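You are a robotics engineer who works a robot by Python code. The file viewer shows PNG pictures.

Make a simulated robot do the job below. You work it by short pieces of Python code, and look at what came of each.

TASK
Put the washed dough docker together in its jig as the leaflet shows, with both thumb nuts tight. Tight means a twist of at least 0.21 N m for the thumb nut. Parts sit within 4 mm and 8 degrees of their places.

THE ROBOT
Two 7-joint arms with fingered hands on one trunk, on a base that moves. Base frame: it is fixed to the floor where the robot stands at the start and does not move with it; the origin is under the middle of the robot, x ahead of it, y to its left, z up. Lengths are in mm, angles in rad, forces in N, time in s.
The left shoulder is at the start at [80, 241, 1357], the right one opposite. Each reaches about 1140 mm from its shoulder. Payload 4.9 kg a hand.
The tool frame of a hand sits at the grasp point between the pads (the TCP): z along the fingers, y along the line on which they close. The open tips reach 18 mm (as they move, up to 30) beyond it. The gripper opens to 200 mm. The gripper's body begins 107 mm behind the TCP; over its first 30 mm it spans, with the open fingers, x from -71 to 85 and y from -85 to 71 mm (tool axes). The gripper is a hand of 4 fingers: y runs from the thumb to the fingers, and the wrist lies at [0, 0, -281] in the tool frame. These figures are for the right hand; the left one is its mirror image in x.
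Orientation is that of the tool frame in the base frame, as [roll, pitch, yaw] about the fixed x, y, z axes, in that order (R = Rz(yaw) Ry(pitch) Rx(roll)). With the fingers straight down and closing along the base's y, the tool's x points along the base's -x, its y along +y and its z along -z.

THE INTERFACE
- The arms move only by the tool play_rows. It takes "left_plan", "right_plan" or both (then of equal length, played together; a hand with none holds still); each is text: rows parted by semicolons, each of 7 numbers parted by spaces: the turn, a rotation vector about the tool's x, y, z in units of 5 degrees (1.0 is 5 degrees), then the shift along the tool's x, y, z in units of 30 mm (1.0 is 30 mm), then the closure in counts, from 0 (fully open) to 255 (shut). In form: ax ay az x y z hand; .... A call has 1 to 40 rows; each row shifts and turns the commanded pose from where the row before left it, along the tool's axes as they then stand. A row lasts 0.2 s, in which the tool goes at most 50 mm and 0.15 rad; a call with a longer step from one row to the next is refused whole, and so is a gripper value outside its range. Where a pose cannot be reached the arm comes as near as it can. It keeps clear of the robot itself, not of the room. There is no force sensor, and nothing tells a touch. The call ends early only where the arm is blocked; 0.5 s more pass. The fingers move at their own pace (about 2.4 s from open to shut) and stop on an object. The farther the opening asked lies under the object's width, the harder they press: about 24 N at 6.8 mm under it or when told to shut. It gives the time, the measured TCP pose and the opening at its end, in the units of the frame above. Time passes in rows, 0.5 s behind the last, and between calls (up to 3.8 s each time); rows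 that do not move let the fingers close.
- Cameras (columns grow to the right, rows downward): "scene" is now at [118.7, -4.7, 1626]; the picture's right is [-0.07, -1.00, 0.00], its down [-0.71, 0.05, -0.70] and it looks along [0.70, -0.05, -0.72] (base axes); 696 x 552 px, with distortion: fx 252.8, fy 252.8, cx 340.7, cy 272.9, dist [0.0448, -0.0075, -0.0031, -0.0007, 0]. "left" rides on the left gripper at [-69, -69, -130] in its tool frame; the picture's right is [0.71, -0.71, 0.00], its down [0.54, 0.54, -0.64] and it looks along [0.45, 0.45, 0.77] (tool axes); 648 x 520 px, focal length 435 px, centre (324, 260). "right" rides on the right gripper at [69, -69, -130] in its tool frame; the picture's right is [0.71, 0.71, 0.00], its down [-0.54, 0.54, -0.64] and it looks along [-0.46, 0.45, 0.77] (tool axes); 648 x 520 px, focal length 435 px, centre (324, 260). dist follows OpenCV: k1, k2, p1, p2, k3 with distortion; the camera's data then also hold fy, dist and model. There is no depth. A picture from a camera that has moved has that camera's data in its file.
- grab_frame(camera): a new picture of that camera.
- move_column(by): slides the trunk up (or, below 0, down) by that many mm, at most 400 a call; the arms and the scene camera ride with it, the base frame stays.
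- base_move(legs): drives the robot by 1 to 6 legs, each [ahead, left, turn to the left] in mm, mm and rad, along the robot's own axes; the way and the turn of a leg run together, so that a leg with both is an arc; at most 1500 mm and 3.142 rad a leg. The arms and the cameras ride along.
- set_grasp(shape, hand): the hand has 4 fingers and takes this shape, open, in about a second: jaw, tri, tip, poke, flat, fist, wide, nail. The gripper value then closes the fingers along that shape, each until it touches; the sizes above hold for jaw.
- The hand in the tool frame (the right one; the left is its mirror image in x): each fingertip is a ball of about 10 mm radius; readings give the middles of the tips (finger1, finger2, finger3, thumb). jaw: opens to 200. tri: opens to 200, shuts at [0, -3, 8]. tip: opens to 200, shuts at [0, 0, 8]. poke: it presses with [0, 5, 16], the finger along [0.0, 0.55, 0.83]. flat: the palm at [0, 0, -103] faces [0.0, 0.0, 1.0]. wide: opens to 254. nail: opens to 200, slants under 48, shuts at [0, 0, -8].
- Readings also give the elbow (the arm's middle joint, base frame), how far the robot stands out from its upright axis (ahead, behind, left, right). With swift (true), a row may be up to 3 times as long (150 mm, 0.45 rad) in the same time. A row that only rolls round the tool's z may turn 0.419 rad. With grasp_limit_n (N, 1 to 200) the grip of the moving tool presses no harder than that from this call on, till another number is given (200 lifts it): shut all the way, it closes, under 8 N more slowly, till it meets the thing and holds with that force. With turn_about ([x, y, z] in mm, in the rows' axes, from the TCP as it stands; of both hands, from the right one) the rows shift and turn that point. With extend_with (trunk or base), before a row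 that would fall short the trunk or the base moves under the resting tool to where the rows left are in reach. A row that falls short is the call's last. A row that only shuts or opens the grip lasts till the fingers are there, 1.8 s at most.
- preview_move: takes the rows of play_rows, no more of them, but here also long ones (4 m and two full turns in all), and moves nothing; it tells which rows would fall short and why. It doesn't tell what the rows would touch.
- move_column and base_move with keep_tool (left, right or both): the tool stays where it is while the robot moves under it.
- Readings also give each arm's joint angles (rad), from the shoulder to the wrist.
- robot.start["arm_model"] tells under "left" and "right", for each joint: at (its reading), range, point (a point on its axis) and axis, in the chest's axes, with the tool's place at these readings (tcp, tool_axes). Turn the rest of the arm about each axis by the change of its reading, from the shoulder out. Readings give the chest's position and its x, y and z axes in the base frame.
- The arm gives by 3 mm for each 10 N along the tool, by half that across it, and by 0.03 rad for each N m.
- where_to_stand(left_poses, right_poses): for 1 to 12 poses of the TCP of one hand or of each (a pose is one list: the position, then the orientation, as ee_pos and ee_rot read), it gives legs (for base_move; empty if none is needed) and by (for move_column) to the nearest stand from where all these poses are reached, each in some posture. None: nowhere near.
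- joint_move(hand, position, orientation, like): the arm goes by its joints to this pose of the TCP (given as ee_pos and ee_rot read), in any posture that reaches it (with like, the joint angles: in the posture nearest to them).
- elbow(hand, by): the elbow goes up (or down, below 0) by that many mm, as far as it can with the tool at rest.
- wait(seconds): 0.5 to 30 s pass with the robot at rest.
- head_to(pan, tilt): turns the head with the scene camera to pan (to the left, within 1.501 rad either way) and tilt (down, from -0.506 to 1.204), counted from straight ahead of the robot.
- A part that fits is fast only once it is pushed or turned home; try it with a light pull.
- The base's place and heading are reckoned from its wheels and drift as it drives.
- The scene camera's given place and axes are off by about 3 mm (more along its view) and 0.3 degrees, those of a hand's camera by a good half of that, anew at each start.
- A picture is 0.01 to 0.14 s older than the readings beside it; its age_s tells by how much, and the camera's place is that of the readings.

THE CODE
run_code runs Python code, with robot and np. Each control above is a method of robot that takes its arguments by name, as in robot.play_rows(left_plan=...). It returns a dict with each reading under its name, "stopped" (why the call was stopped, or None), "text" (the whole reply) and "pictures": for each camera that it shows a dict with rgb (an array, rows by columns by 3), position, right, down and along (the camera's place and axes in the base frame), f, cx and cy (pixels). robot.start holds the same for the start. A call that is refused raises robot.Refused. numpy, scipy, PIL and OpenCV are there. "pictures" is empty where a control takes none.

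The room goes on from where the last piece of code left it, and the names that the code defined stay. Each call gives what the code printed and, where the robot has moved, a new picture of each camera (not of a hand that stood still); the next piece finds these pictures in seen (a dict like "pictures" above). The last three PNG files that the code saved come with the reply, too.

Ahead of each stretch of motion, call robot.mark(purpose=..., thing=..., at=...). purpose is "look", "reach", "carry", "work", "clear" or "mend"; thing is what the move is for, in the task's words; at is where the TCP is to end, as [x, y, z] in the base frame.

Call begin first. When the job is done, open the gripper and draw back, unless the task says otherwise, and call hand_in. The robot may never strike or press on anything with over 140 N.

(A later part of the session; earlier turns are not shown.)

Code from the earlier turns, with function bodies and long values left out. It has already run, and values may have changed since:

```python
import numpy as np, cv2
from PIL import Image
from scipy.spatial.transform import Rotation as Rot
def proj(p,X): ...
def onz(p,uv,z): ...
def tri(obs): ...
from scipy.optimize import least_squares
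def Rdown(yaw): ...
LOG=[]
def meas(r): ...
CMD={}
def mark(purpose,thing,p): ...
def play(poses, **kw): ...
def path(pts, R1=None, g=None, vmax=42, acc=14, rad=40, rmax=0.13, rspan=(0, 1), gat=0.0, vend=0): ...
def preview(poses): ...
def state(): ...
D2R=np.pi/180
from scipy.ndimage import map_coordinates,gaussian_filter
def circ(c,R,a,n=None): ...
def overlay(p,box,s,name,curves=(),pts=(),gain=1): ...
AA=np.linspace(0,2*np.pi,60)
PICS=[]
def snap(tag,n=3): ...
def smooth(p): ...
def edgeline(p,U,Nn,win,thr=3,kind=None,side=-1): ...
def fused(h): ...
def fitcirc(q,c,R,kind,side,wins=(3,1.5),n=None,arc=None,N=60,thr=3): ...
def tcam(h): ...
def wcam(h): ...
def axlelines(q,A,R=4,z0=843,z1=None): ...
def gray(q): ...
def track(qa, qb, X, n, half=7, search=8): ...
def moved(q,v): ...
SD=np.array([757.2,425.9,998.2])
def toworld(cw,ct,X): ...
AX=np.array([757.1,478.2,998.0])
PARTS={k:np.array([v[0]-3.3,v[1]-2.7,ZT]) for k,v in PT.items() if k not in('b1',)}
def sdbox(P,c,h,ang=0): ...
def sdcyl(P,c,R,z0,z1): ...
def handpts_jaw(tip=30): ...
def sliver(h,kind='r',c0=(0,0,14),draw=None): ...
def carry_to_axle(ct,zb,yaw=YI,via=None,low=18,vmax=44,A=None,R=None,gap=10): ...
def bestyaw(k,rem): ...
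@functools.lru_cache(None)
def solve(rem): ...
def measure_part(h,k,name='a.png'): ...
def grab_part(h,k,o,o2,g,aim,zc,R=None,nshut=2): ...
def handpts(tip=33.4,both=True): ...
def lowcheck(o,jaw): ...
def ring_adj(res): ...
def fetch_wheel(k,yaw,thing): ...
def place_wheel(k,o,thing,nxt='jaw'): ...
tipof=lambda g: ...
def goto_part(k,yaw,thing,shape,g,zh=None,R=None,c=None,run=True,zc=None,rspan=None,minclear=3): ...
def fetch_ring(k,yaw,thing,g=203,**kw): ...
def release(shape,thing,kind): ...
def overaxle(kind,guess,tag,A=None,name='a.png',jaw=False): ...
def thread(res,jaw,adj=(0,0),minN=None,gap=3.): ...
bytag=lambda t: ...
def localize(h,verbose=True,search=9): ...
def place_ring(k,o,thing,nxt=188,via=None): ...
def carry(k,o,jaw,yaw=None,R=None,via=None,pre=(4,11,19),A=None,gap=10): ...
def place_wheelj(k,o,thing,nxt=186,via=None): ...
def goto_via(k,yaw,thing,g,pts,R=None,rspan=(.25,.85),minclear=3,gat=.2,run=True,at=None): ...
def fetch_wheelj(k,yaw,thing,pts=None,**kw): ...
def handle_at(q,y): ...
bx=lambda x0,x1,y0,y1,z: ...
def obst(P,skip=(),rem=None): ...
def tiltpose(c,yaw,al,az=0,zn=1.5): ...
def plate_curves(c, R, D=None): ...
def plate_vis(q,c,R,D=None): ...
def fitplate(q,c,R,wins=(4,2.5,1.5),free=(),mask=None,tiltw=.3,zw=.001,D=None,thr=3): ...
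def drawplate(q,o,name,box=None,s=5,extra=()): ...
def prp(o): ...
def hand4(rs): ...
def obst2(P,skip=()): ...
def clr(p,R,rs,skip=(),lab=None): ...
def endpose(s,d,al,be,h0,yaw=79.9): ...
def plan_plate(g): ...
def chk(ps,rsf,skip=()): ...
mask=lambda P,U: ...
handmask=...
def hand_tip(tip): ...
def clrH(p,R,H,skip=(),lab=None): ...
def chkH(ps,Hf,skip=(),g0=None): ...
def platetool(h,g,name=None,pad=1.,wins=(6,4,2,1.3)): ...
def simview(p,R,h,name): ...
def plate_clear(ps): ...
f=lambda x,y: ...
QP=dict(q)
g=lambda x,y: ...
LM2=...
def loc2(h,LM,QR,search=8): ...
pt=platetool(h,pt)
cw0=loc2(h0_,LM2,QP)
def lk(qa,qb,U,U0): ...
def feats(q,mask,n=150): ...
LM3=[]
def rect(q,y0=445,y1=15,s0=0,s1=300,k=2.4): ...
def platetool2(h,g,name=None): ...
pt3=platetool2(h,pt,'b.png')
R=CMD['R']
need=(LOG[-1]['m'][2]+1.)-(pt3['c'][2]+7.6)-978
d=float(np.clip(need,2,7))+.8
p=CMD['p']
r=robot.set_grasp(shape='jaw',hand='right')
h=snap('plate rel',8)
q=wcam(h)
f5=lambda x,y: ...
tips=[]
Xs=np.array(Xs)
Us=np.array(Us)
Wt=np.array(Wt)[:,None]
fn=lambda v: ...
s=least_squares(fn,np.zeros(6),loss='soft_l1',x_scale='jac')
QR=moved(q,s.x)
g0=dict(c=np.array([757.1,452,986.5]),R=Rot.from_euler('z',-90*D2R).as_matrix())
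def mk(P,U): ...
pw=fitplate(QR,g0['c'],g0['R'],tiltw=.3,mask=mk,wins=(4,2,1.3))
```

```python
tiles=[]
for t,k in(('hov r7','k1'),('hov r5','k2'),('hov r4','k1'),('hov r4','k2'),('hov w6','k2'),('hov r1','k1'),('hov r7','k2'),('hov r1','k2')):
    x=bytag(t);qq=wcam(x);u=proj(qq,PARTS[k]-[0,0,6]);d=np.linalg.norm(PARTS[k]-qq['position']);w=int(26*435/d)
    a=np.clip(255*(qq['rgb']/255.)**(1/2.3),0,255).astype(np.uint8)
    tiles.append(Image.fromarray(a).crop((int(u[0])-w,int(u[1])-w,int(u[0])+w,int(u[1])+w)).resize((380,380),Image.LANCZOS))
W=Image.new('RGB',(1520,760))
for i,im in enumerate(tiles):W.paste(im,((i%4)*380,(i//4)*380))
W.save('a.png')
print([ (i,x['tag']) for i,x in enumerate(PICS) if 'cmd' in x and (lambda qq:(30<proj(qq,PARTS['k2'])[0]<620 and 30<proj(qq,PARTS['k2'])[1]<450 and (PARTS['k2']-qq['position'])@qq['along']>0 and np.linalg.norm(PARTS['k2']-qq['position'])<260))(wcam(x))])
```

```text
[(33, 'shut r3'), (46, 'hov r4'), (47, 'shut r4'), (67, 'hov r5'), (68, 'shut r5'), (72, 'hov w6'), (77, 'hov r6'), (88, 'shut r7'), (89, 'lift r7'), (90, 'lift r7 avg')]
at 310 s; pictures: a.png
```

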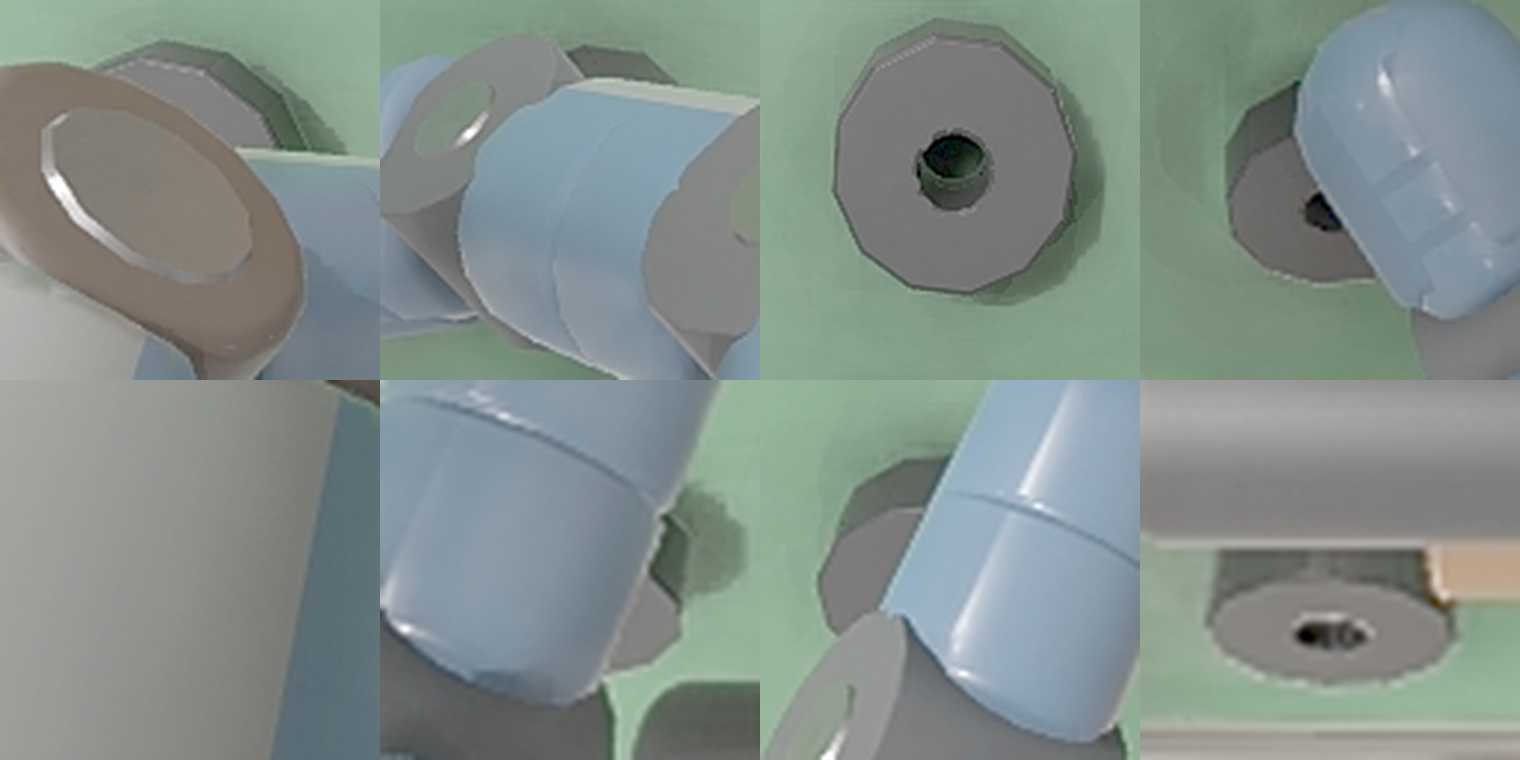

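```python
NU=dict(Rc=16.,T=7.,Ri=4.5,H=14.5)
def nut_curves(c,R,D):
    out=[];t=np.linspace(.15,.85,6)
    for z,nz in((0,'t'),(-D['T'],'b')):
        for i in range(12):
            a,b=[D['Rc']*np.array([np.cos(x),np.sin(x),0]) for x in(i*np.pi/6,(i+1)*np.pi/6)]
            out.append((nz+'s',a+(b-a)*t[:,None]+[0,0,z],np.tile((b-a)/np.linalg.norm(b-a),(6,1))))
    a=np.linspace(0,2*np.pi,32,endpoint=False)
    for z,nz in((0,'th'),(-D['T'],'mh'),(-D['H'],'bh')):out.append((nz,np.c_[D['Ri']*np.cos(a),D['Ri']*np.sin(a),0*a+z],np.c_[-np.sin(a),np.cos(a),0*a]))
    return [(n,c+P@R.T,T@R.T) for n,P,T in out]
def nut_vis(q,c,R,D,use):
    cam=(q['position']-c)@R;V=[]
    for n,P,T in nut_curves(np.zeros(3),np.eye(3),D):
        v=np.full(len(P),n in use)
        if n=='bs':
            m=P.mean(0)*[1,1,0];v&=(m/np.linalg.norm(m))@(cam-P.mean(0))>18
        if n in('mh','bh'):
            Q=P+(cam-P)*(-P[:,2]/(cam[2]-P[:,2]))[:,None];v&=np.hypot(Q[:,0],Q[:,1])<D['Ri']-1.
        V.append(v)
    return np.concatenate(V)
def fitnut(q,c,R,wins=(4,2.5,1.5),free=(),mask=None,tiltw=.3,zw=.001,D=None,thr=1.5,use=('ts','bs','th'),prior=None):
    D=dict(D or NU);c=np.array(c,float);c00=c.copy();R00=R.copy()
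    cat=lambda C,i:np.concatenate([x[i] for x in C])
    for w in wins:
        C=nut_curves(c,R,D);P,T=cat(C,1),cat(C,2);U=proj(q,P);Tn=proj(q,P+.1*T)-U;Nn=np.stack([Tn[:,1],-Tn[:,0]],1);Nn/=np.linalg.norm(Nn,axis=1)[:,None]
        v=nut_vis(q,c,R,D,use)
        if mask is not None: v&=mask(P,U)
        I=np.where(v)[0];E,ix=edgeline(q,U[I],Nn[I],w,thr);I=I[ix]
        def mk(x):
            d=dict(D)
            for j,k in enumerate(free):d[k]=D[k]+x[6+j]
            return c+x[:3],Rot.from_rotvec(x[3:6]*.03).as_matrix()@R,d
        def f(x):
            cc,RR,d=mk(x);Ux=proj(q,cat(nut_curves(cc,RR,d),1)[I])
            return np.r_[((Ux-E)*Nn[I]).sum(1),tiltw*(RR[:,2]-R00[:,2])[:2]*10,zw*(cc[2]-c00[2]),.02*x[5],(0,0) if prior is None else (cc[:2]-prior[0])*prior[1]]
        s=least_squares(f,np.zeros(6+len(free)),loss='cauchy',f_scale=.25);c,R,D=mk(s.x)
    ok=np.abs(s.fun[:-6])<.5
    return dict(c=c,R=R,D=D,E=E[ok],N=int(ok.sum()),M=len(ok),sd=float(s.fun[:-6][ok].std()))
def findnut(q,c,up=1,**kw):
    best=None
    for a in(0,7.5,15,22.5):
        R=Rot.from_euler('z',a*D2R).as_matrix()@np.diag([1.,up,up])
        try:o=fitnut(q,c,R,**kw)
        except Exception as e:continue
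        if best is None or o['N']-20*o['sd']>best['N']-20*best['sd']:best=o
    return best
def drawnut(q,o,name,s=8,extra=(),box=None):
    C=nut_curves(o['c'],o['R'],o['D']);U=proj(q,np.concatenate([x[1] for x in C]))
    if box is None:box=(int(U[:,0].min())-14,max(0,int(U[:,1].min())-14),int(U[:,0].max())+14,int(U[:,1].max())+14)
    overlay(q,box,s,name,[proj(q,x[1]) for x in C]+list(extra),[o['E']],gain=2.2)
def prn(o): return 'c %s phase %.1f n %s N %d/%d sd %.2f'%(o['c'].round(2),np.degrees(np.arctan2(o['R'][1,0],o['R'][0,0]))%30,np.degrees(o['R'][:2,2]).round(1),o['N'],o['M'],o['sd'])
qq=wcam(bytag('hov r4'));on=findnut(qq,PARTS['k1'],tiltw=100,zw=30,free=('Rc','T','Ri','H'),use=('ts','bs','th','mh','bh'),wins=(4,3,2,1.3));print(prn(on),on['D']);drawnut(qq,on,'a.png')
# triangulate k1 and k2 over all stored views
for k in('k1','k2'):
    obs=[]
    for i,x in enumerate(PICS):
        if 'tips' not in x or not x['tag'].startswith(('axle','hov','rel')):continue
        qq=localize(x,False) if x['tag'].startswith('axle') else wcam(x);u=proj(qq,PARTS[k]);d=PARTS[k]-qq['position']
        if not(35<u[0]<610 and 35<u[1]<440 and d@qq['along']>0 and np.linalg.norm(d)<400):continue
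        mk_=handmask(x)
        if mk_(None,proj(qq,circ(PARTS[k],16,AA))).mean()<.6:continue
        o_=findnut(qq,PARTS[k],tiltw=100,zw=30,D=on['D'],mask=mk_)
        if o_ and o_['N']>55: print(k,x['tag'],prn(o_));obs.append((qq,proj(qq,o_['c'])))
    if len(obs)>1:print(k,tri(obs))
```

```text
c [822.88 271.06 850.  ] phase 8.8 n [-0. -0.] N 57/89 sd 0.23 {'Rc': np.float64(16.109665379849314), 'T': np.float64(3.6859118466666017), 'Ri': np.float64(3.3326167588222457), 'H': np.float64(3.64717646054032)}
at 310 s; pictures: a.png
```

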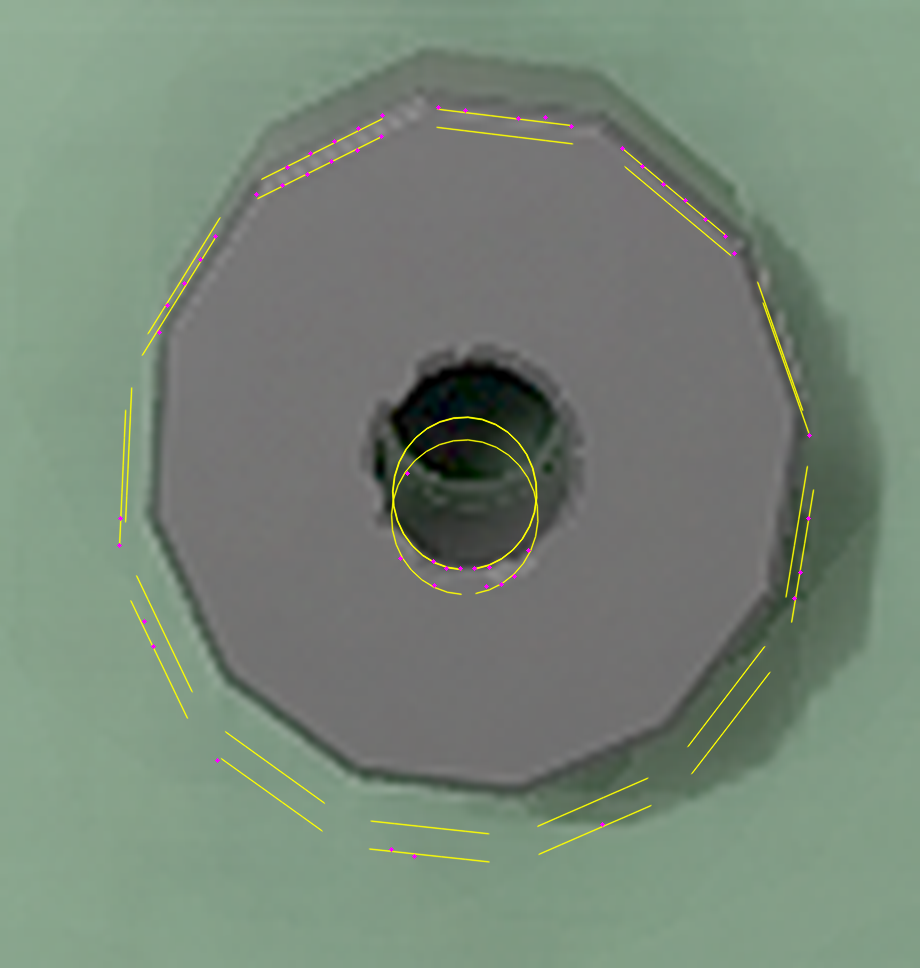

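```python
def coarse_nut(q,c,up=1,D=None,rng=5,step=.7,mask=None,zs=(0,)):
    D=D or NU;I=gaussian_filter(np.sqrt(q['rgb'].astype(float))*8,(.9,.9,0));Gy,Gx=np.gradient(I,axis=(0,1));best=(-1,)
    from scipy.ndimage import map_coordinates as mc
    for a in np.arange(0,30,5):
        R=Rot.from_euler('z',a*D2R).as_matrix()@np.diag([1.,up,up]);C=[x for x in nut_curves(np.array(c,float),R,D) if x[0] in('ts','th')]
        P=np.concatenate([x[1] for x in C]);T=np.concatenate([x[2] for x in C]);U=proj(q,P);Tn=proj(q,P+.1*T)-U;Nn=np.stack([Tn[:,1],-Tn[:,0]],1);Nn/=np.linalg.norm(Nn,axis=1)[:,None]
        if mask is not None:v=mask(P,U);P,Nn=P[v],Nn[v]
        for dz in zs:
          for dx in np.arange(-rng,rng+.01,step):
            for dy in np.arange(-rng,rng+.01,step):
                U=proj(q,P+[dx,dy,dz]);ix=np.clip(U.round().astype(int),0,[647,519])
                g=np.linalg.norm(Gx[ix[:,1],ix[:,0]]*Nn[:,:1]+Gy[ix[:,1],ix[:,0]]*Nn[:,1:],axis=1);sc_=np.minimum(g,4).mean()
                if sc_>best[0]:best=(sc_,np.array(c)+[dx,dy,dz],R)
    return best
NU=dict(Rc=15.2,T=8.,Ri=4.4,H=14.5)
qq=wcam(bytag('hov r4'));b=coarse_nut(qq,PARTS['k1']);print(b[:2])
on=fitnut(qq,b[1],b[2],tiltw=100,zw=30,free=('Rc','T','Ri'),use=('ts','bs','th'),wins=(2.5,2,1.3));print(prn(on),on['D']);drawnut(qq,on,'a.png')
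OB={}
for k in('k1','k2'):
    obs=[]
    for i,x in enumerate(PICS):
        if 'tips' not in x or not x['tag'].startswith(('axle','hov','rel','shut','lift')):continue
        qq=wcam(x);u=proj(qq,PARTS[k]);d=PARTS[k]-qq['position']
        if not(35<u[0]<610 and 35<u[1]<440 and d@qq['along']>0 and np.linalg.norm(d)<330):continue
        mk_=handmask(x)
        if mk_(None,proj(qq,circ(PARTS[k],15,AA))).mean()<.45:continue
        b=coarse_nut(qq,PARTS[k],D=on['D'],mask=mk_,rng=4,step=.8)
        try:o_=fitnut(qq,b[1],b[2],tiltw=100,zw=30,D=on['D'],mask=mk_,wins=(2,1.3))
        except Exception:continue
        print(k,x['tag'],round(b[0],2),prn(o_))
        if o_['N']>40 and b[0]>2.3:obs.append((qq,proj(qq,o_['c'])))
    if len(obs)>1:print(k,tri(obs))
```

```text
(np.float64(3.6409154638449603), array([821.03, 271.18, 850.  ]))
c [820.74 271.18 850.  ] phase 8.6 n [ 0. -0.] N 84/121 sd 0.23 {'Rc': np.float64(14.761017468016238), 'T': np.float64(11.704454838801528), 'Ri': np.float64(4.581914606486995), 'H': 14.5}
k1 hov r3 3.88 c [820.85 272.02 850.  ] phase 7.5 n [-0.  0.] N 64/96 sd 0.27
k1 shut r3 3.5 c [820.9 270.8 850. ] phase 22.8 n [ 0. -0.] N 49/101 sd 0.28
k1 hov w3 3.68 c [821.49 271.94 850.  ] phase 8.4 n [-0. -0.] N 41/76 sd 0.24
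k1 hov r4 3.83 c [820.74 271.18 850.  ] phase 8.6 n [-0. -0.] N 86/118 sd 0.24
k1 shut r4 3.65 c [820.9  270.17 850.  ] phase 9.4 n [ 0. -0.] N 73/115 sd 0.27
k1 (array([820.34, 270.76, 851.32]), [0.6, 0.6, 0.2, 0.4, 0.6])
k2 hov r4 3.98 c [941.61 290.06 850.  ] phase 23.4 n [0. 0.] N 31/44 sd 0.28
k2 shut r4 3.98 c [941.04 288.89 850.  ] phase 23.3 n [0. 0.] N 37/58 sd 0.21
at 310 s; pictures: a.png
```

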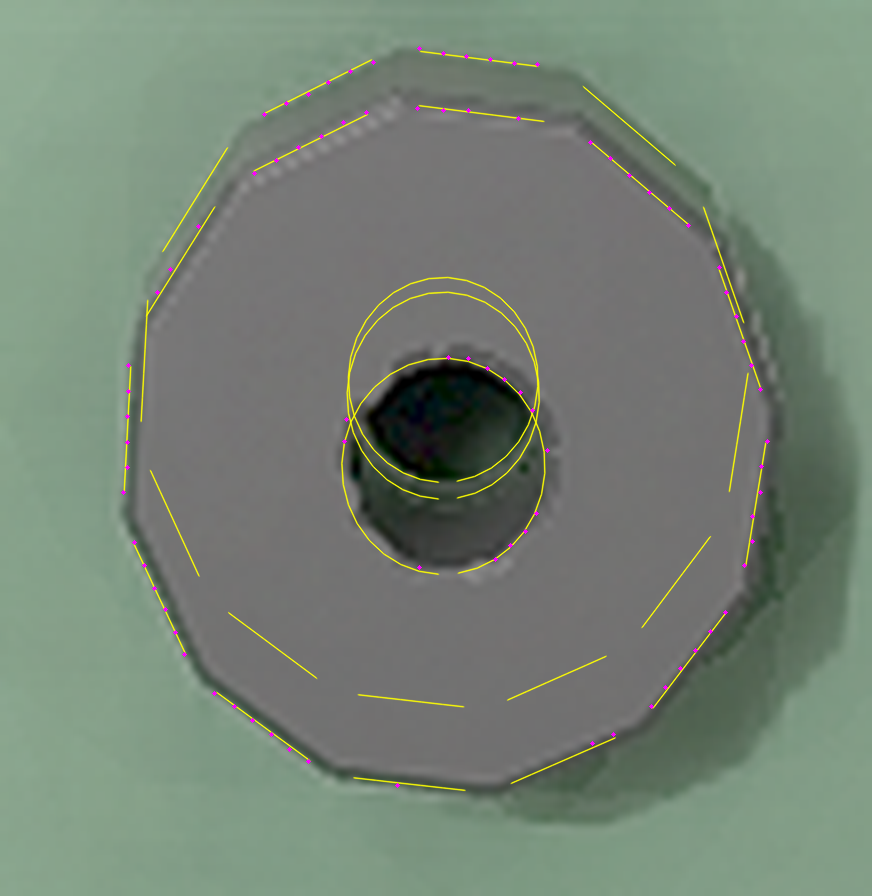

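```python
NU=dict(Rc=14.8,T=11.7,Ri=4.55,H=14.6)
PARTS['k1']=np.array([820.7,271.1,850.3]);PARTS['k2']=np.array([941.3,289.6,850.3])
_obst2=obst2
TOPS={}
def obst2(P,skip=()):
    D=_obst2(P,skip)
    if 'endplate' not in skip:D['endplate']=sdbox(P,np.array([757.3,452,982]),np.array([14.5,40.5,5]))
    for k,(A,z) in TOPS.items():
        if k not in skip:D[k]=sdcyl(P,A,15,986,z)
    return D
c=PARTS['k2'];R=Rdown(98.3*D2R);p=CMD['p'].copy()
g0_=CMD['g'];ps=path([(p[0]+3,p[1]-3,1040),(c[0]-45,c[1]+40,1010),(c[0],c[1],920),(c[0],c[1],882)],R,g=212,rad=40,vmax=40,acc=12,rspan=(.1,.8),gat=0)
c_=chkH(ps,hand_tip,('k2',));txt=preview(ps).split('\n')[0];print(len(ps),c_,txt)
if c_[0]>8 and txt.startswith('every'):
    mark('reach','first thumb nut',(c[0],c[1],863))
    r=robot.set_grasp(shape='tip',hand='right');CMD['r']=r;CMD['g']=0
    r=play(ps);state();h=snap('hov k2',6);q=wcam(h)
    b=coarse_nut(q,c,mask=handmask(h),rng=4,step=.6);on=fitnut(q,b[1],b[2],tiltw=100,zw=30,free=('Rc','T','Ri','H'),mask=handmask(h),wins=(2.5,2,1.3),use=('ts','bs','th'));print(prn(on),on['D']);drawnut(q,on,'a.png')
```

```text
12 (25.6, 'endplate', 3) every row is in reach
t 314.4 stop None pos [941.2 288.2 880.9] err [-0.1 -1.4 -1.1] yaw 98.1 roterr [-0.17  0.01 -0.2 ] gap 35.7
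tips [[140.6, -0.3, -7.8], [-0.1, 21.7, 5.5], [-142.7, 0.1, -10.5], [0.2, -25.7, 6.5]] q [0.949, 1.311, -1.756, 1.728, 1.279, -1.436, -1.908] chest [275.7, 81.4, 1355.2]
c [942.14 288.65 850.3 ] phase 22.8 n [-0.  0.] N 92/104 sd 0.18 {'Rc': np.float64(14.676560462974606), 'T': np.float64(10.248792629124523), 'Ri': np.float64(4.504788193716224), 'H': np.float64(14.6)}
at 314 s; pictures: scene, right, a.png
```

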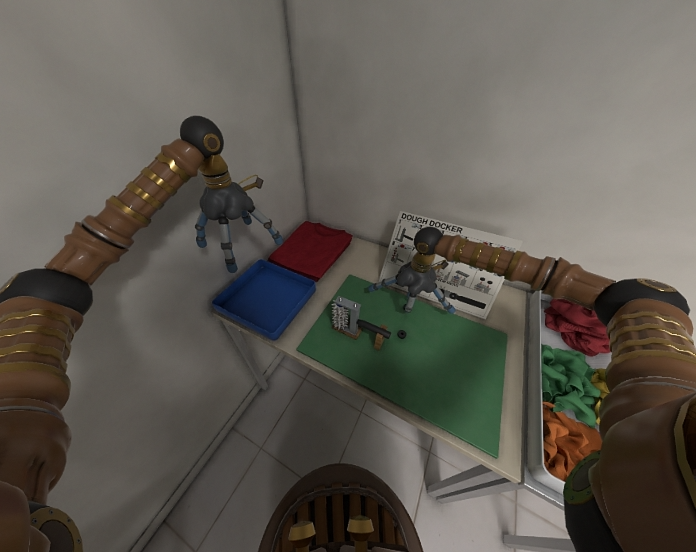

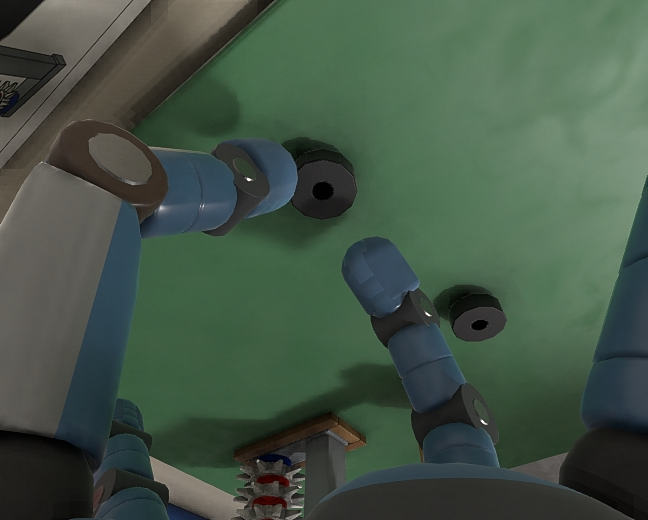

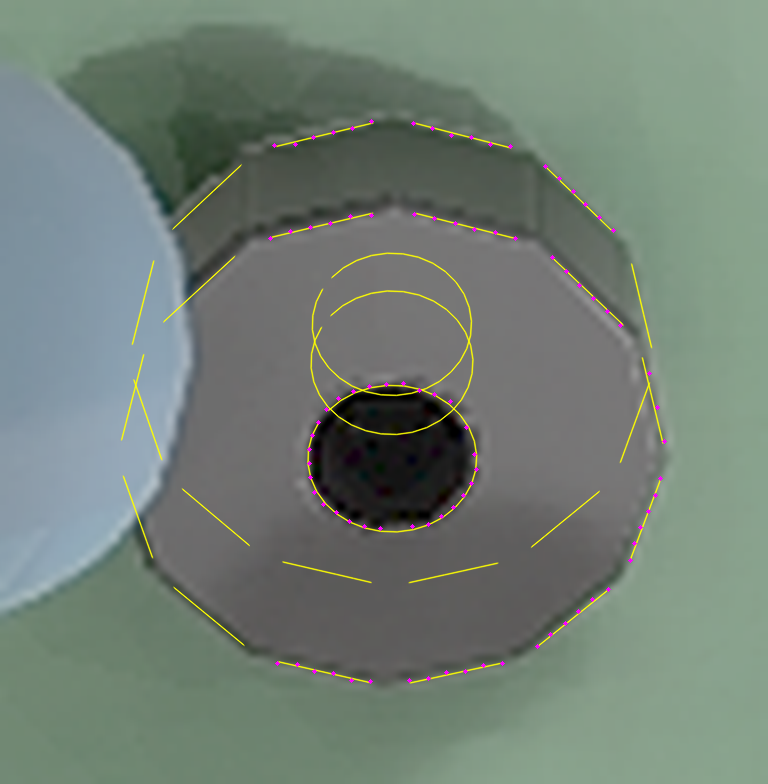

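```python
overlay(q,(430,275,520,355),9,'c.png',gain=2.3)
NU=dict(Rc=14.72,T=10.3,Ri=4.5,H=14.8)
def nuttool(h,g=None,name=None,c0=(0,0,12),pad=1.,zs=(-2,0,2),rng=2.5,tiltw=.3):
    qt=tcam(h);mk_=handmask(h,pad=pad)
    b=coarse_nut(qt,np.array(c0 if g is None else g['c'],float),up=-1,mask=mk_,rng=rng,step=.5,zs=zs)
    o=fitnut(qt,b[1],b[2],tiltw=tiltw,mask=mk_,wins=(2.5,2,1.3));print('tool',prn(o))
    if name:drawnut(qt,o,name)
    return o
m,Rm=fused(h);R=CMD['R'];tg=on['c']-(m-CMD['p'])*.8;tg[2]=863.
r=play(path([tg],R,g=210,vmax=10,acc=5)+[(tg,R,255)],grasp_limit_n=7);state();h=snap('shut k2',6);nt=nuttool(h,name='a.png')
tp_=h['tips'];sep=tp_[1,1]-tp_[3,1];print('sep',sep)
if 27<sep<48 and 8<nt['c'][2]<15.5:
    mark('carry','first thumb nut',(757,426,1022))
    r=play([(tg+[0,0,z],R,255) for z in(4,11,19)]);state();h=snap('lift k2',6);nt=nuttool(h,nt,'b.png')
```

```text
t 317.1 stop None pos [941.5 287.6 863.2] err [-0.6 -1.5  0.2] yaw 98.1 roterr [-0.17  0.01 -0.2 ] gap 15.2
tips [[133.2, -0.7, -3.6], [0.5, 14.9, 6.6], [-133.7, -0.4, -3.7], [0.1, -14.9, 7.4]] q [0.948, 1.288, -1.773, 1.707, 1.257, -1.417, -1.916] chest [275.4, 81.5, 1355.3]
tool c [ 0.5  -1.16 13.14] phase 11.5 n [0.2 0.2] N 33/41 sd 0.20
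sep 29.8
t 318.1 stop None pos [942.2 288.2 881.5] err [ 0.1 -0.9 -0.5] yaw 98.1 roterr [-0.17  0.01 -0.2 ] gap 15.0
tips [[116.3, 0.1, 6.1], [0.9, 14.3, 6.4], [-116.4, -0.5, 5.9], [0.1, -14.9, 7.4]] q [0.953, 1.306, -1.752, 1.728, 1.274, -1.442, -1.909] chest [275.6, 81.5, 1355.2]
tool c [ 2.   -2.3  11.84] phase 4.1 n [1.7 1.2] N 32/45 sd 0.25
at 318 s; pictures: scene, right, c.png, a.png, b.png
```

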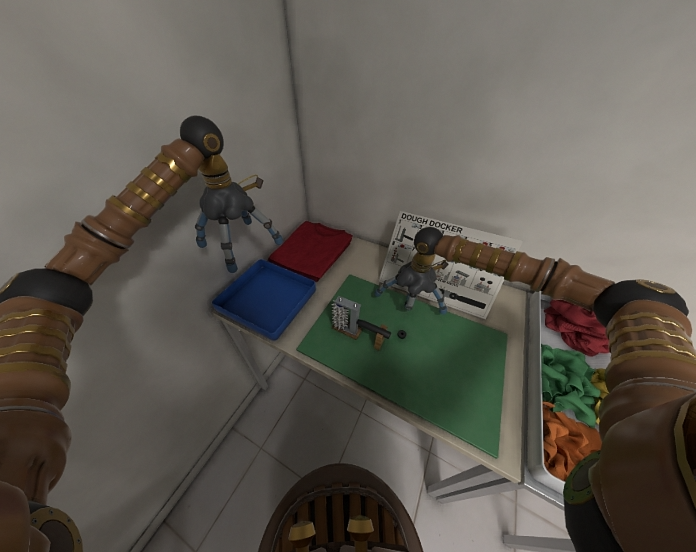

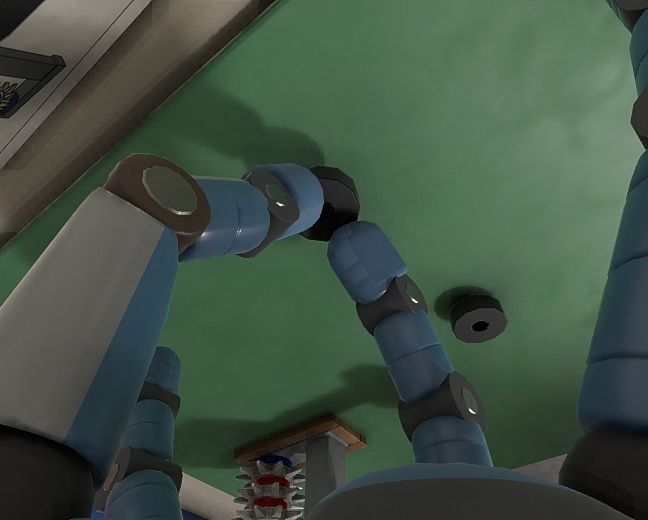

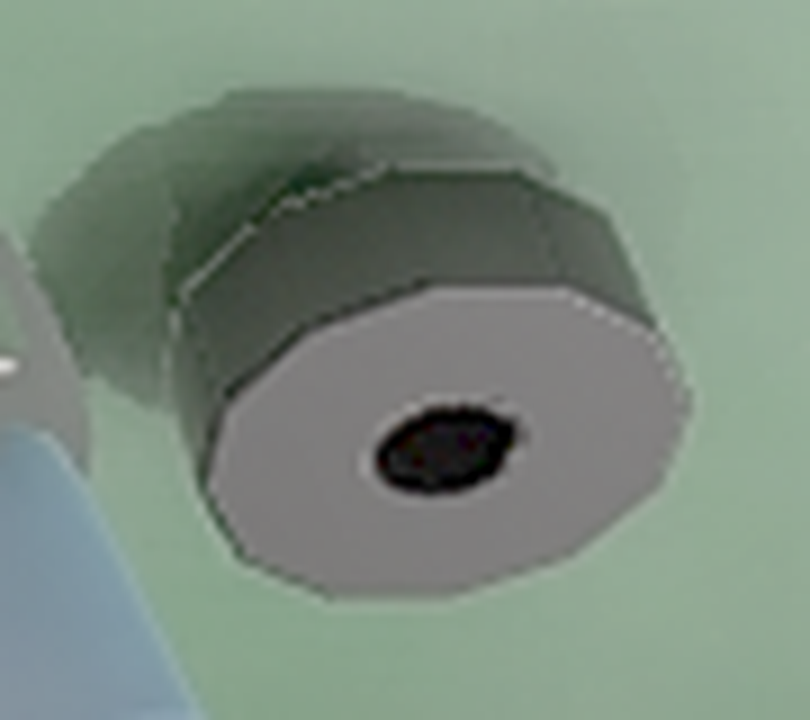

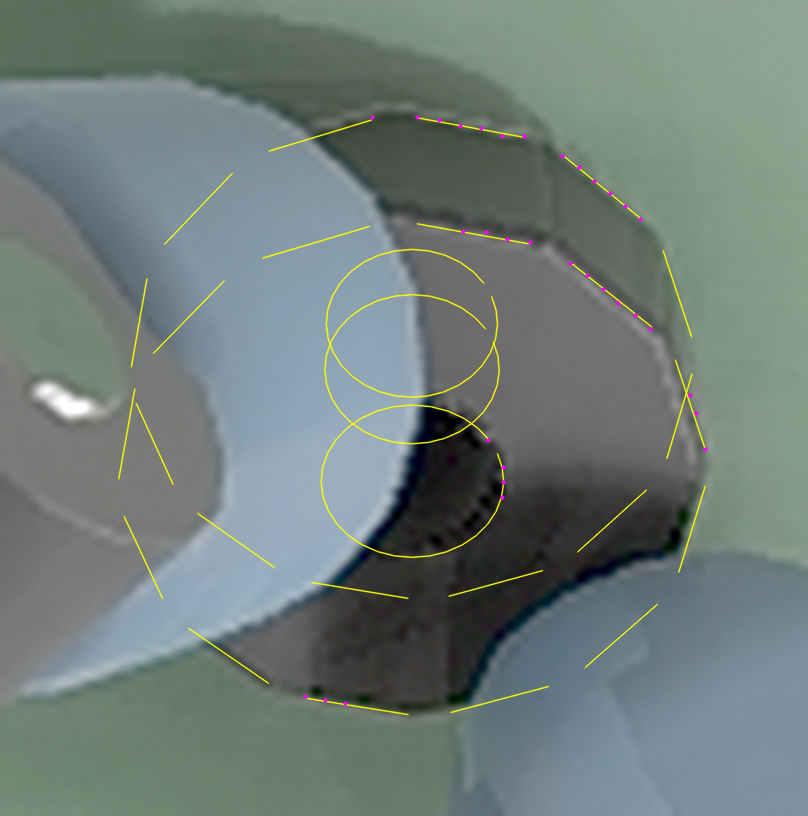

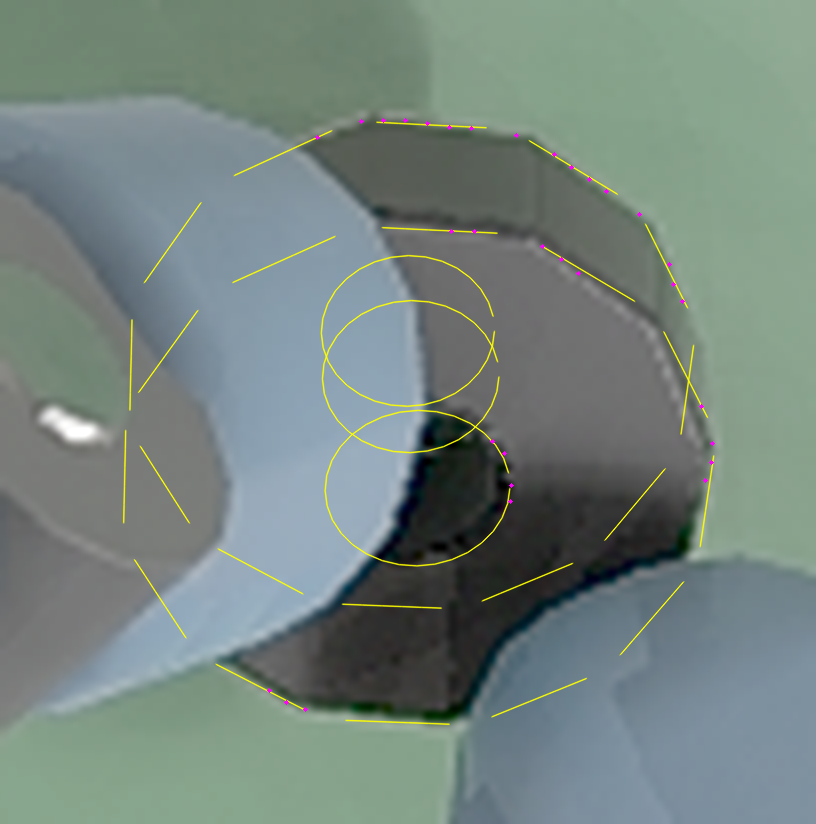

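```python
from scipy.spatial import ConvexHull
ND=dict(Rc=15.,T=10.,ch=.5,Ri=4.5)
def nut_verts(c,R,D):
    a=np.arange(12)*np.pi/6;e=np.c_[np.cos(a),np.sin(a),0*a];k=D['ch']/np.cos(np.pi/12)
    return c+np.concatenate([e*(D['Rc']-k),e*D['Rc']-[0,0,D['ch']],e*D['Rc']-[0,0,D['T']-D['ch']],e*(D['Rc']-k)-[0,0,D['T']]])@R.T
def nut_samples(q,c,R,D):
    V=nut_verts(c,R,D);U=proj(q,V);hv=ConvexHull(U).vertices;S=[]
    for i,j in zip(hv,np.roll(hv,-1)):
        l=np.linalg.norm(U[i]-U[j])
        if l>6:S+=[(i,j,t) for t in np.linspace(2.2/l,1-2.2/l,max(2,int(l/2)))]
    return S
def fingermask(h,grow=2):
    I=smooth(tcam(h));m=(I[...,2]>1.22*I[...,0]+1)&(I[...,2]>1.05*I[...,1])
    m=cv2.morphologyEx(m.astype(np.uint8),cv2.MORPH_OPEN,np.ones((3,3),np.uint8));m=cv2.dilate(m,cv2.getStructuringElement(cv2.MORPH_ELLIPSE,(2*grow+1,)*2))>0
    hm_=handmask(h,pad=-3.5)
    return lambda P,U:~m[np.clip(U[:,1].round().astype(int),0,519),np.clip(U[:,0].round().astype(int),0,647)]&hm_(P,U)
def fitnut2(q,c,R,mask,wins=(2.5,1.8,1.2),free=(),tiltw=1.,zw=.001,D=None,hole=True,inner=True):
    D=dict(D or ND);c=np.array(c,float);c00=c.copy();n00=np.array([0,0,np.sign(R[2,2])]);a=np.linspace(0,2*np.pi,28,endpoint=False)
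    for w in wins:
        S=nut_samples(q,c,R,D);cam=(q['position']-c)@R
        if inner:
            for i in range(12):
                an=(i+.5)*np.pi/6
                if np.cos(an)*cam[0]+np.sin(an)*cam[1]>60:S+=[(i,(i+1)%12,t) for t in np.linspace(.2,.8,5)]
        S=np.array(S);i0,i1,tt=S[:,0].astype(int),S[:,1].astype(int),S[:,2:]
        def pts(c,R,D,e=0):
            V=nut_verts(c,R,D);P=V[i0]+(V[i1]-V[i0])*(tt+e)
            return np.r_[P,c+np.c_[D['Ri']*np.cos(a+e),D['Ri']*np.sin(a+e),0*a]@R.T] if hole else P
        P=pts(c,R,D);U=proj(q,P);Tn=proj(q,pts(c,R,D,.01))-U;Nn=np.stack([Tn[:,1],-Tn[:,0]],1);Nn/=np.linalg.norm(Nn,axis=1)[:,None]
        I=np.where(mask(P,U))[0];E,ix=edgeline(q,U[I],Nn[I],w,1.2);I=I[ix]
        def mk(x):
            d=dict(D)
            for j,k in enumerate(free):d[k]=D[k]+x[6+j]
            return c+x[:3],Rot.from_rotvec(x[3:6]*.03).as_matrix()@R,d
        def f(x):
            cc,RR,d=mk(x);return np.r_[((proj(q,pts(cc,RR,d)[I])-E)*Nn[I]).sum(1),tiltw*(RR[:,2]-n00)[:2]*10,zw*(cc[2]-c00[2])]
        s=least_squares(f,np.zeros(6+len(free)),loss='cauchy',f_scale=.3);c,R,D=mk(s.x)
    ok=np.abs(s.fun[:-3])<.55
    return dict(c=c,R=R,D=D,E=E[ok],N=int(ok.sum()),M=len(ok),sd=float(s.fun[:-3][ok].std()))
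def drawnut2(q,o,name,s=8,extra=(),pad=14):
    U=proj(q,nut_verts(o['c'],o['R'],o['D']));hv=ConvexHull(U).vertices
    box=(int(U[:,0].min())-pad,max(0,int(U[:,1].min())-pad),int(U[:,0].max())+pad,int(U[:,1].max())+pad)
    overlay(q,box,s,name,[U[np.r_[hv,hv[0]]],U[np.r_[0:12,0]],proj(q,circ(o['c'],o['D']['Ri'],AA,o['R'][:,2]))]+list(extra),[o['E']],gain=2.2)
hh=bytag('hov k2');qq=wcam(hh)
o1=fitnut2(qq,on['c'],on['R'],fingermask(hh),tiltw=100,free=('T','ch','Ri'));print(prn(o1),o1['D']);drawnut2(qq,o1,'a.png')
b=coarse_nut(qq,PARTS['k1'],mask=handmask(hh),rng=3,step=.6);o_=fitnut2(qq,b[1],b[2],fingermask(hh),tiltw=100,free=('T','ch','Ri'));print('k1',prn(o_),o_['D'])
x=bytag('hov r4');qq=wcam(x);b=coarse_nut(qq,PARTS['k1'],rng=3,step=.6);o_=fitnut2(qq,b[1],b[2],fingermask(x),tiltw=100,free=('T','ch','Ri'));print('k1',prn(o_),o_['D'])
for t,nm in(('shut k2','b.png'),('lift k2','c.png')):
    x=bytag(t);qt=tcam(x);best=None
    for ph in(2,7,12,17,22,27):
        o_=fitnut2(qt,np.array([.6,-1.2,13.2]),Rot.from_euler('z',ph*D2R).as_matrix()@np.diag([1.,-1,-1]),fingermask(x),D=o1['D'])
        if best is None or o_['N']>best['N']:best=o_
    print(t,prn(best));drawnut2(qt,best,nm)
```

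```text
c [941.02 289.57 847.88] phase 21.9 n [-0. -0.] N 116/126 sd 0.20 {'Rc': 15.0, 'T': np.float64(10.281617517126842), 'ch': np.float64(0.11726125230340129), 'Ri': np.float64(4.555587500016754)}
k1 c [819.95 270.79 848.49] phase 8.4 n [-0. -0.] N 126/129 sd 0.20 {'Rc': 15.0, 'T': np.float64(9.902724290847317), 'ch': np.float64(0.12963826492456318), 'Ri': np.float64(4.315744333495989)}
k1 c [820.6  271.56 850.5 ] phase 8.1 n [-0. -0.] N 97/128 sd 0.23 {'Rc': 15.0, 'T': np.float64(17.088483345506795), 'ch': np.float64(-0.06447166903884043), 'Ri': np.float64(4.415595238999338)}
shut k2 c [-0.25 -0.7  14.53] phase 13.3 n [0.5 0.6] N 67/76 sd 0.22
lift k2 c [ 0.68 -1.36 14.48] phase 8.7 n [ 0.5 -0.3] N 68/78 sd 0.18
at 318 s; pictures: a.png, b.png, c.png
```

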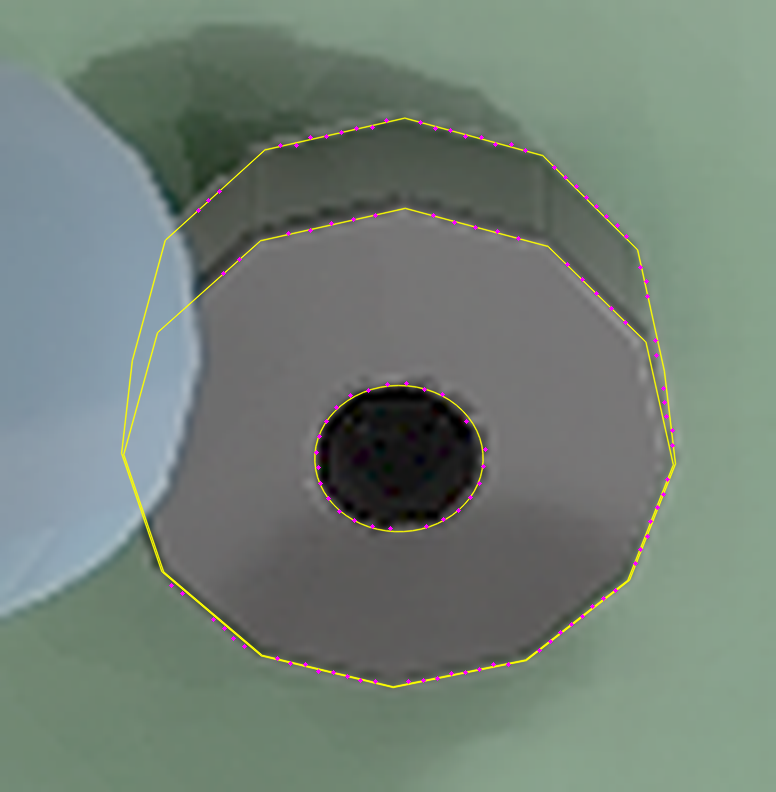

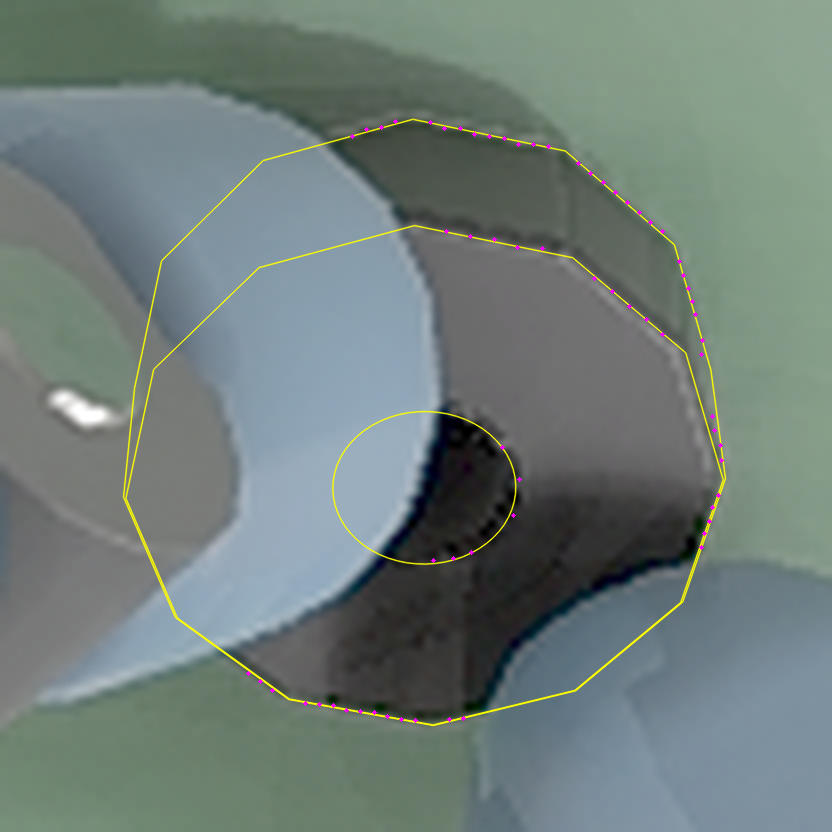

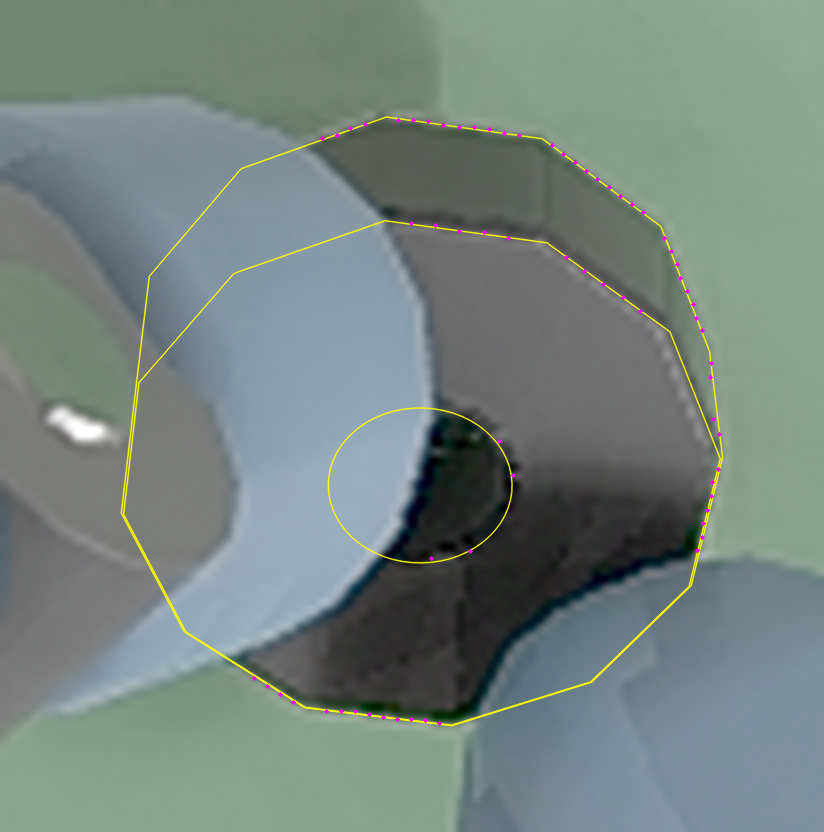

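```python
ND=dict(Rc=14.95,T=10.2,ch=.12,Ri=4.5)
def nutheld(h,c0=(.6,-1.2,13.6),name=None,starts=((0,0,0),),tiltw=1.,**kw):
    qt=tcam(h);best=None;mk_=fingermask(h)
    for d in starts:
      for ph in(2,8,14,20,26):
        try:o_=fitnut2(qt,np.array(c0,float)+d,Rot.from_euler('z',ph*D2R).as_matrix()@np.diag([1.,-1,-1]),mk_,tiltw=tiltw,**kw)
        except Exception:continue
        if best is None or o_['N']-30*o_['sd']>best['N']-30*best['sd']:best=o_
    print('nut in tool',prn(best))
    if name:drawnut2(qt,best,name)
    return best
nt=nutheld(bytag('lift k2'))
k2=PARTS.pop('k2');OFF90=np.array([1.6,.6,-.5]);NH=14.8
R=Rdown(92*D2R);tg=SD-R@(nt['c']+[0,0,NH])-OFF90+[0,0,6];p=CMD['p']
ps=path([p+[-10,8,90],np.r_[tg[:2]+[55,-40],tg[2]+14],tg+[0,0,10],tg],R,rad=50,vmax=38,acc=10,rspan=(.1,.8))
c_=chkH(ps,hand_tip);txt=preview(ps).split('\n')[0];print(len(ps),c_,txt,tg)
G=np.array([[15*np.cos(a),15*np.sin(a),25] for a in np.arange(8)*np.pi/4]+[[0,0,29.]]);print('nut clear',[round(min(v.min() for v in obst2(p+G@R.T).values()),1) for p,R,g in ps])
LMQ=[(pw['c']+pw['R']@np.array([sx*39.9,sy*13.9,0]),(0,0,1)) for sx in(1,-1) for sy in(1,-1)]+[(AX,(0,0,1))]
def locq(h,verbose=True,blocked=False):
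    hh=dict(h)
    if blocked:hh['cmd']=h['m']
    q0=wcam(hh);Xs=[];Us=[];W=[];mk_=handmask(h,pad=3)
    for ref,LM,w,half in((QR,LMQ,.2,6),(cw0,LM3,.45,5),(QP,LM2[6:8],.4,6)):
        for X,n in LM:
            if not mk_(None,proj(q0,X)[None])[0]:continue
            u,s=track(ref,q0,X,np.array(n,float),search=8,half=half)
            if s>.9:Xs.append(X);Us.append(u);W.append(w)
    Xs=np.array(Xs);Us=np.array(Us);W=np.array(W)[:,None]
    fn=lambda v:np.r_[((proj(moved(q0,v),Xs)-Us)/W).ravel(),v[:3]/1.5,v[3:]/.002]
    s=least_squares(fn,np.zeros(6),loss='soft_l1',x_scale='jac');s=least_squares(fn,s.x,loss='cauchy',x_scale='jac');e=np.linalg.norm(s.fun[:-6].reshape(-1,2)*W,axis=1)
    if verbose:print('loc',s.x[:3].round(2),np.degrees(s.x[3:]).round(2),len(Xs),'near',[(x.round(0).tolist(),round(float(y),2)) for x,y,w in zip(Xs,e,W[:,0]) if w<.3],'med %.2f'%np.median(e))
    return moved(q0,s.x)
if c_[0]>8 and txt.startswith('every'):
    r=play(ps);state();h=snap('over stud',6);nt=nutheld(h,nt['c'],'b.png');cw=locq(h);qt=tcam(h)
    bot=toworld(cw,qt,nt['c']+[0,0,NH]);print('stud-bot',(SD-bot).round(2),'true-cmd',(toworld(cw,qt,(0,0,0))-CMD['p']).round(2))
    overlay(cw,(190,70,420,280),4.5,'a.png',[proj(cw,x[1]) for x in plate_curves(pw['c'],pw['R']) if x[0][0]=='t']+axlelines(cw,AX,z0=986)+axlelines(cw,SD,z0=987),gain=1.6)
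```

```text
nut in tool c [ 0.98 -1.69 13.83] phase 8.6 n [ 0.4 -0.4] N 68/78 sd 0.18
12 (16.5, 'stud', 11) every row is in reach [ 753.88  426.22 1033.33]
nut clear [np.float64(84.6), np.float64(93.5), np.float64(104.7), np.float64(119.8), np.float64(116.9), np.float64(103.0), np.float64(77.9), np.float64(49.8), np.float64(31.6), np.float64(19.9), np.float64(12.9), np.float64(6.3)]
t 321.5 stop None pos [ 753.8  426.  1031.3] err [-0.  -0.2 -2. ] yaw 91.7 roterr [-0.29 -0.04 -0.32] gap 15.0
tips [[116.3, 0.1, 6.1], [0.9, 14.3, 6.4], [-116.4, -0.5, 5.9], [0.1, -14.9, 7.4]] q [0.649, 1.431, -1.573, 2.018, 1.443, -1.632, -1.253] chest [277.2, 83.1, 1357.6]
nut in tool c [ 1.02 -1.87 13.53] phase 8.5 n [0.5 0.1] N 72/79 sd 0.21
loc [2.91 0.81 1.05] [-0.25  0.34  0.09] 32 near [([772.0, 412.0, 989.0], 0.1), ([744.0, 412.0, 988.0], 0.57)] med 1.16
stud-bot [-0.49  0.68 -7.05] true-cmd [2.11 0.21 0.25]
at 321 s; pictures: scene, right, b.png, a.png
```

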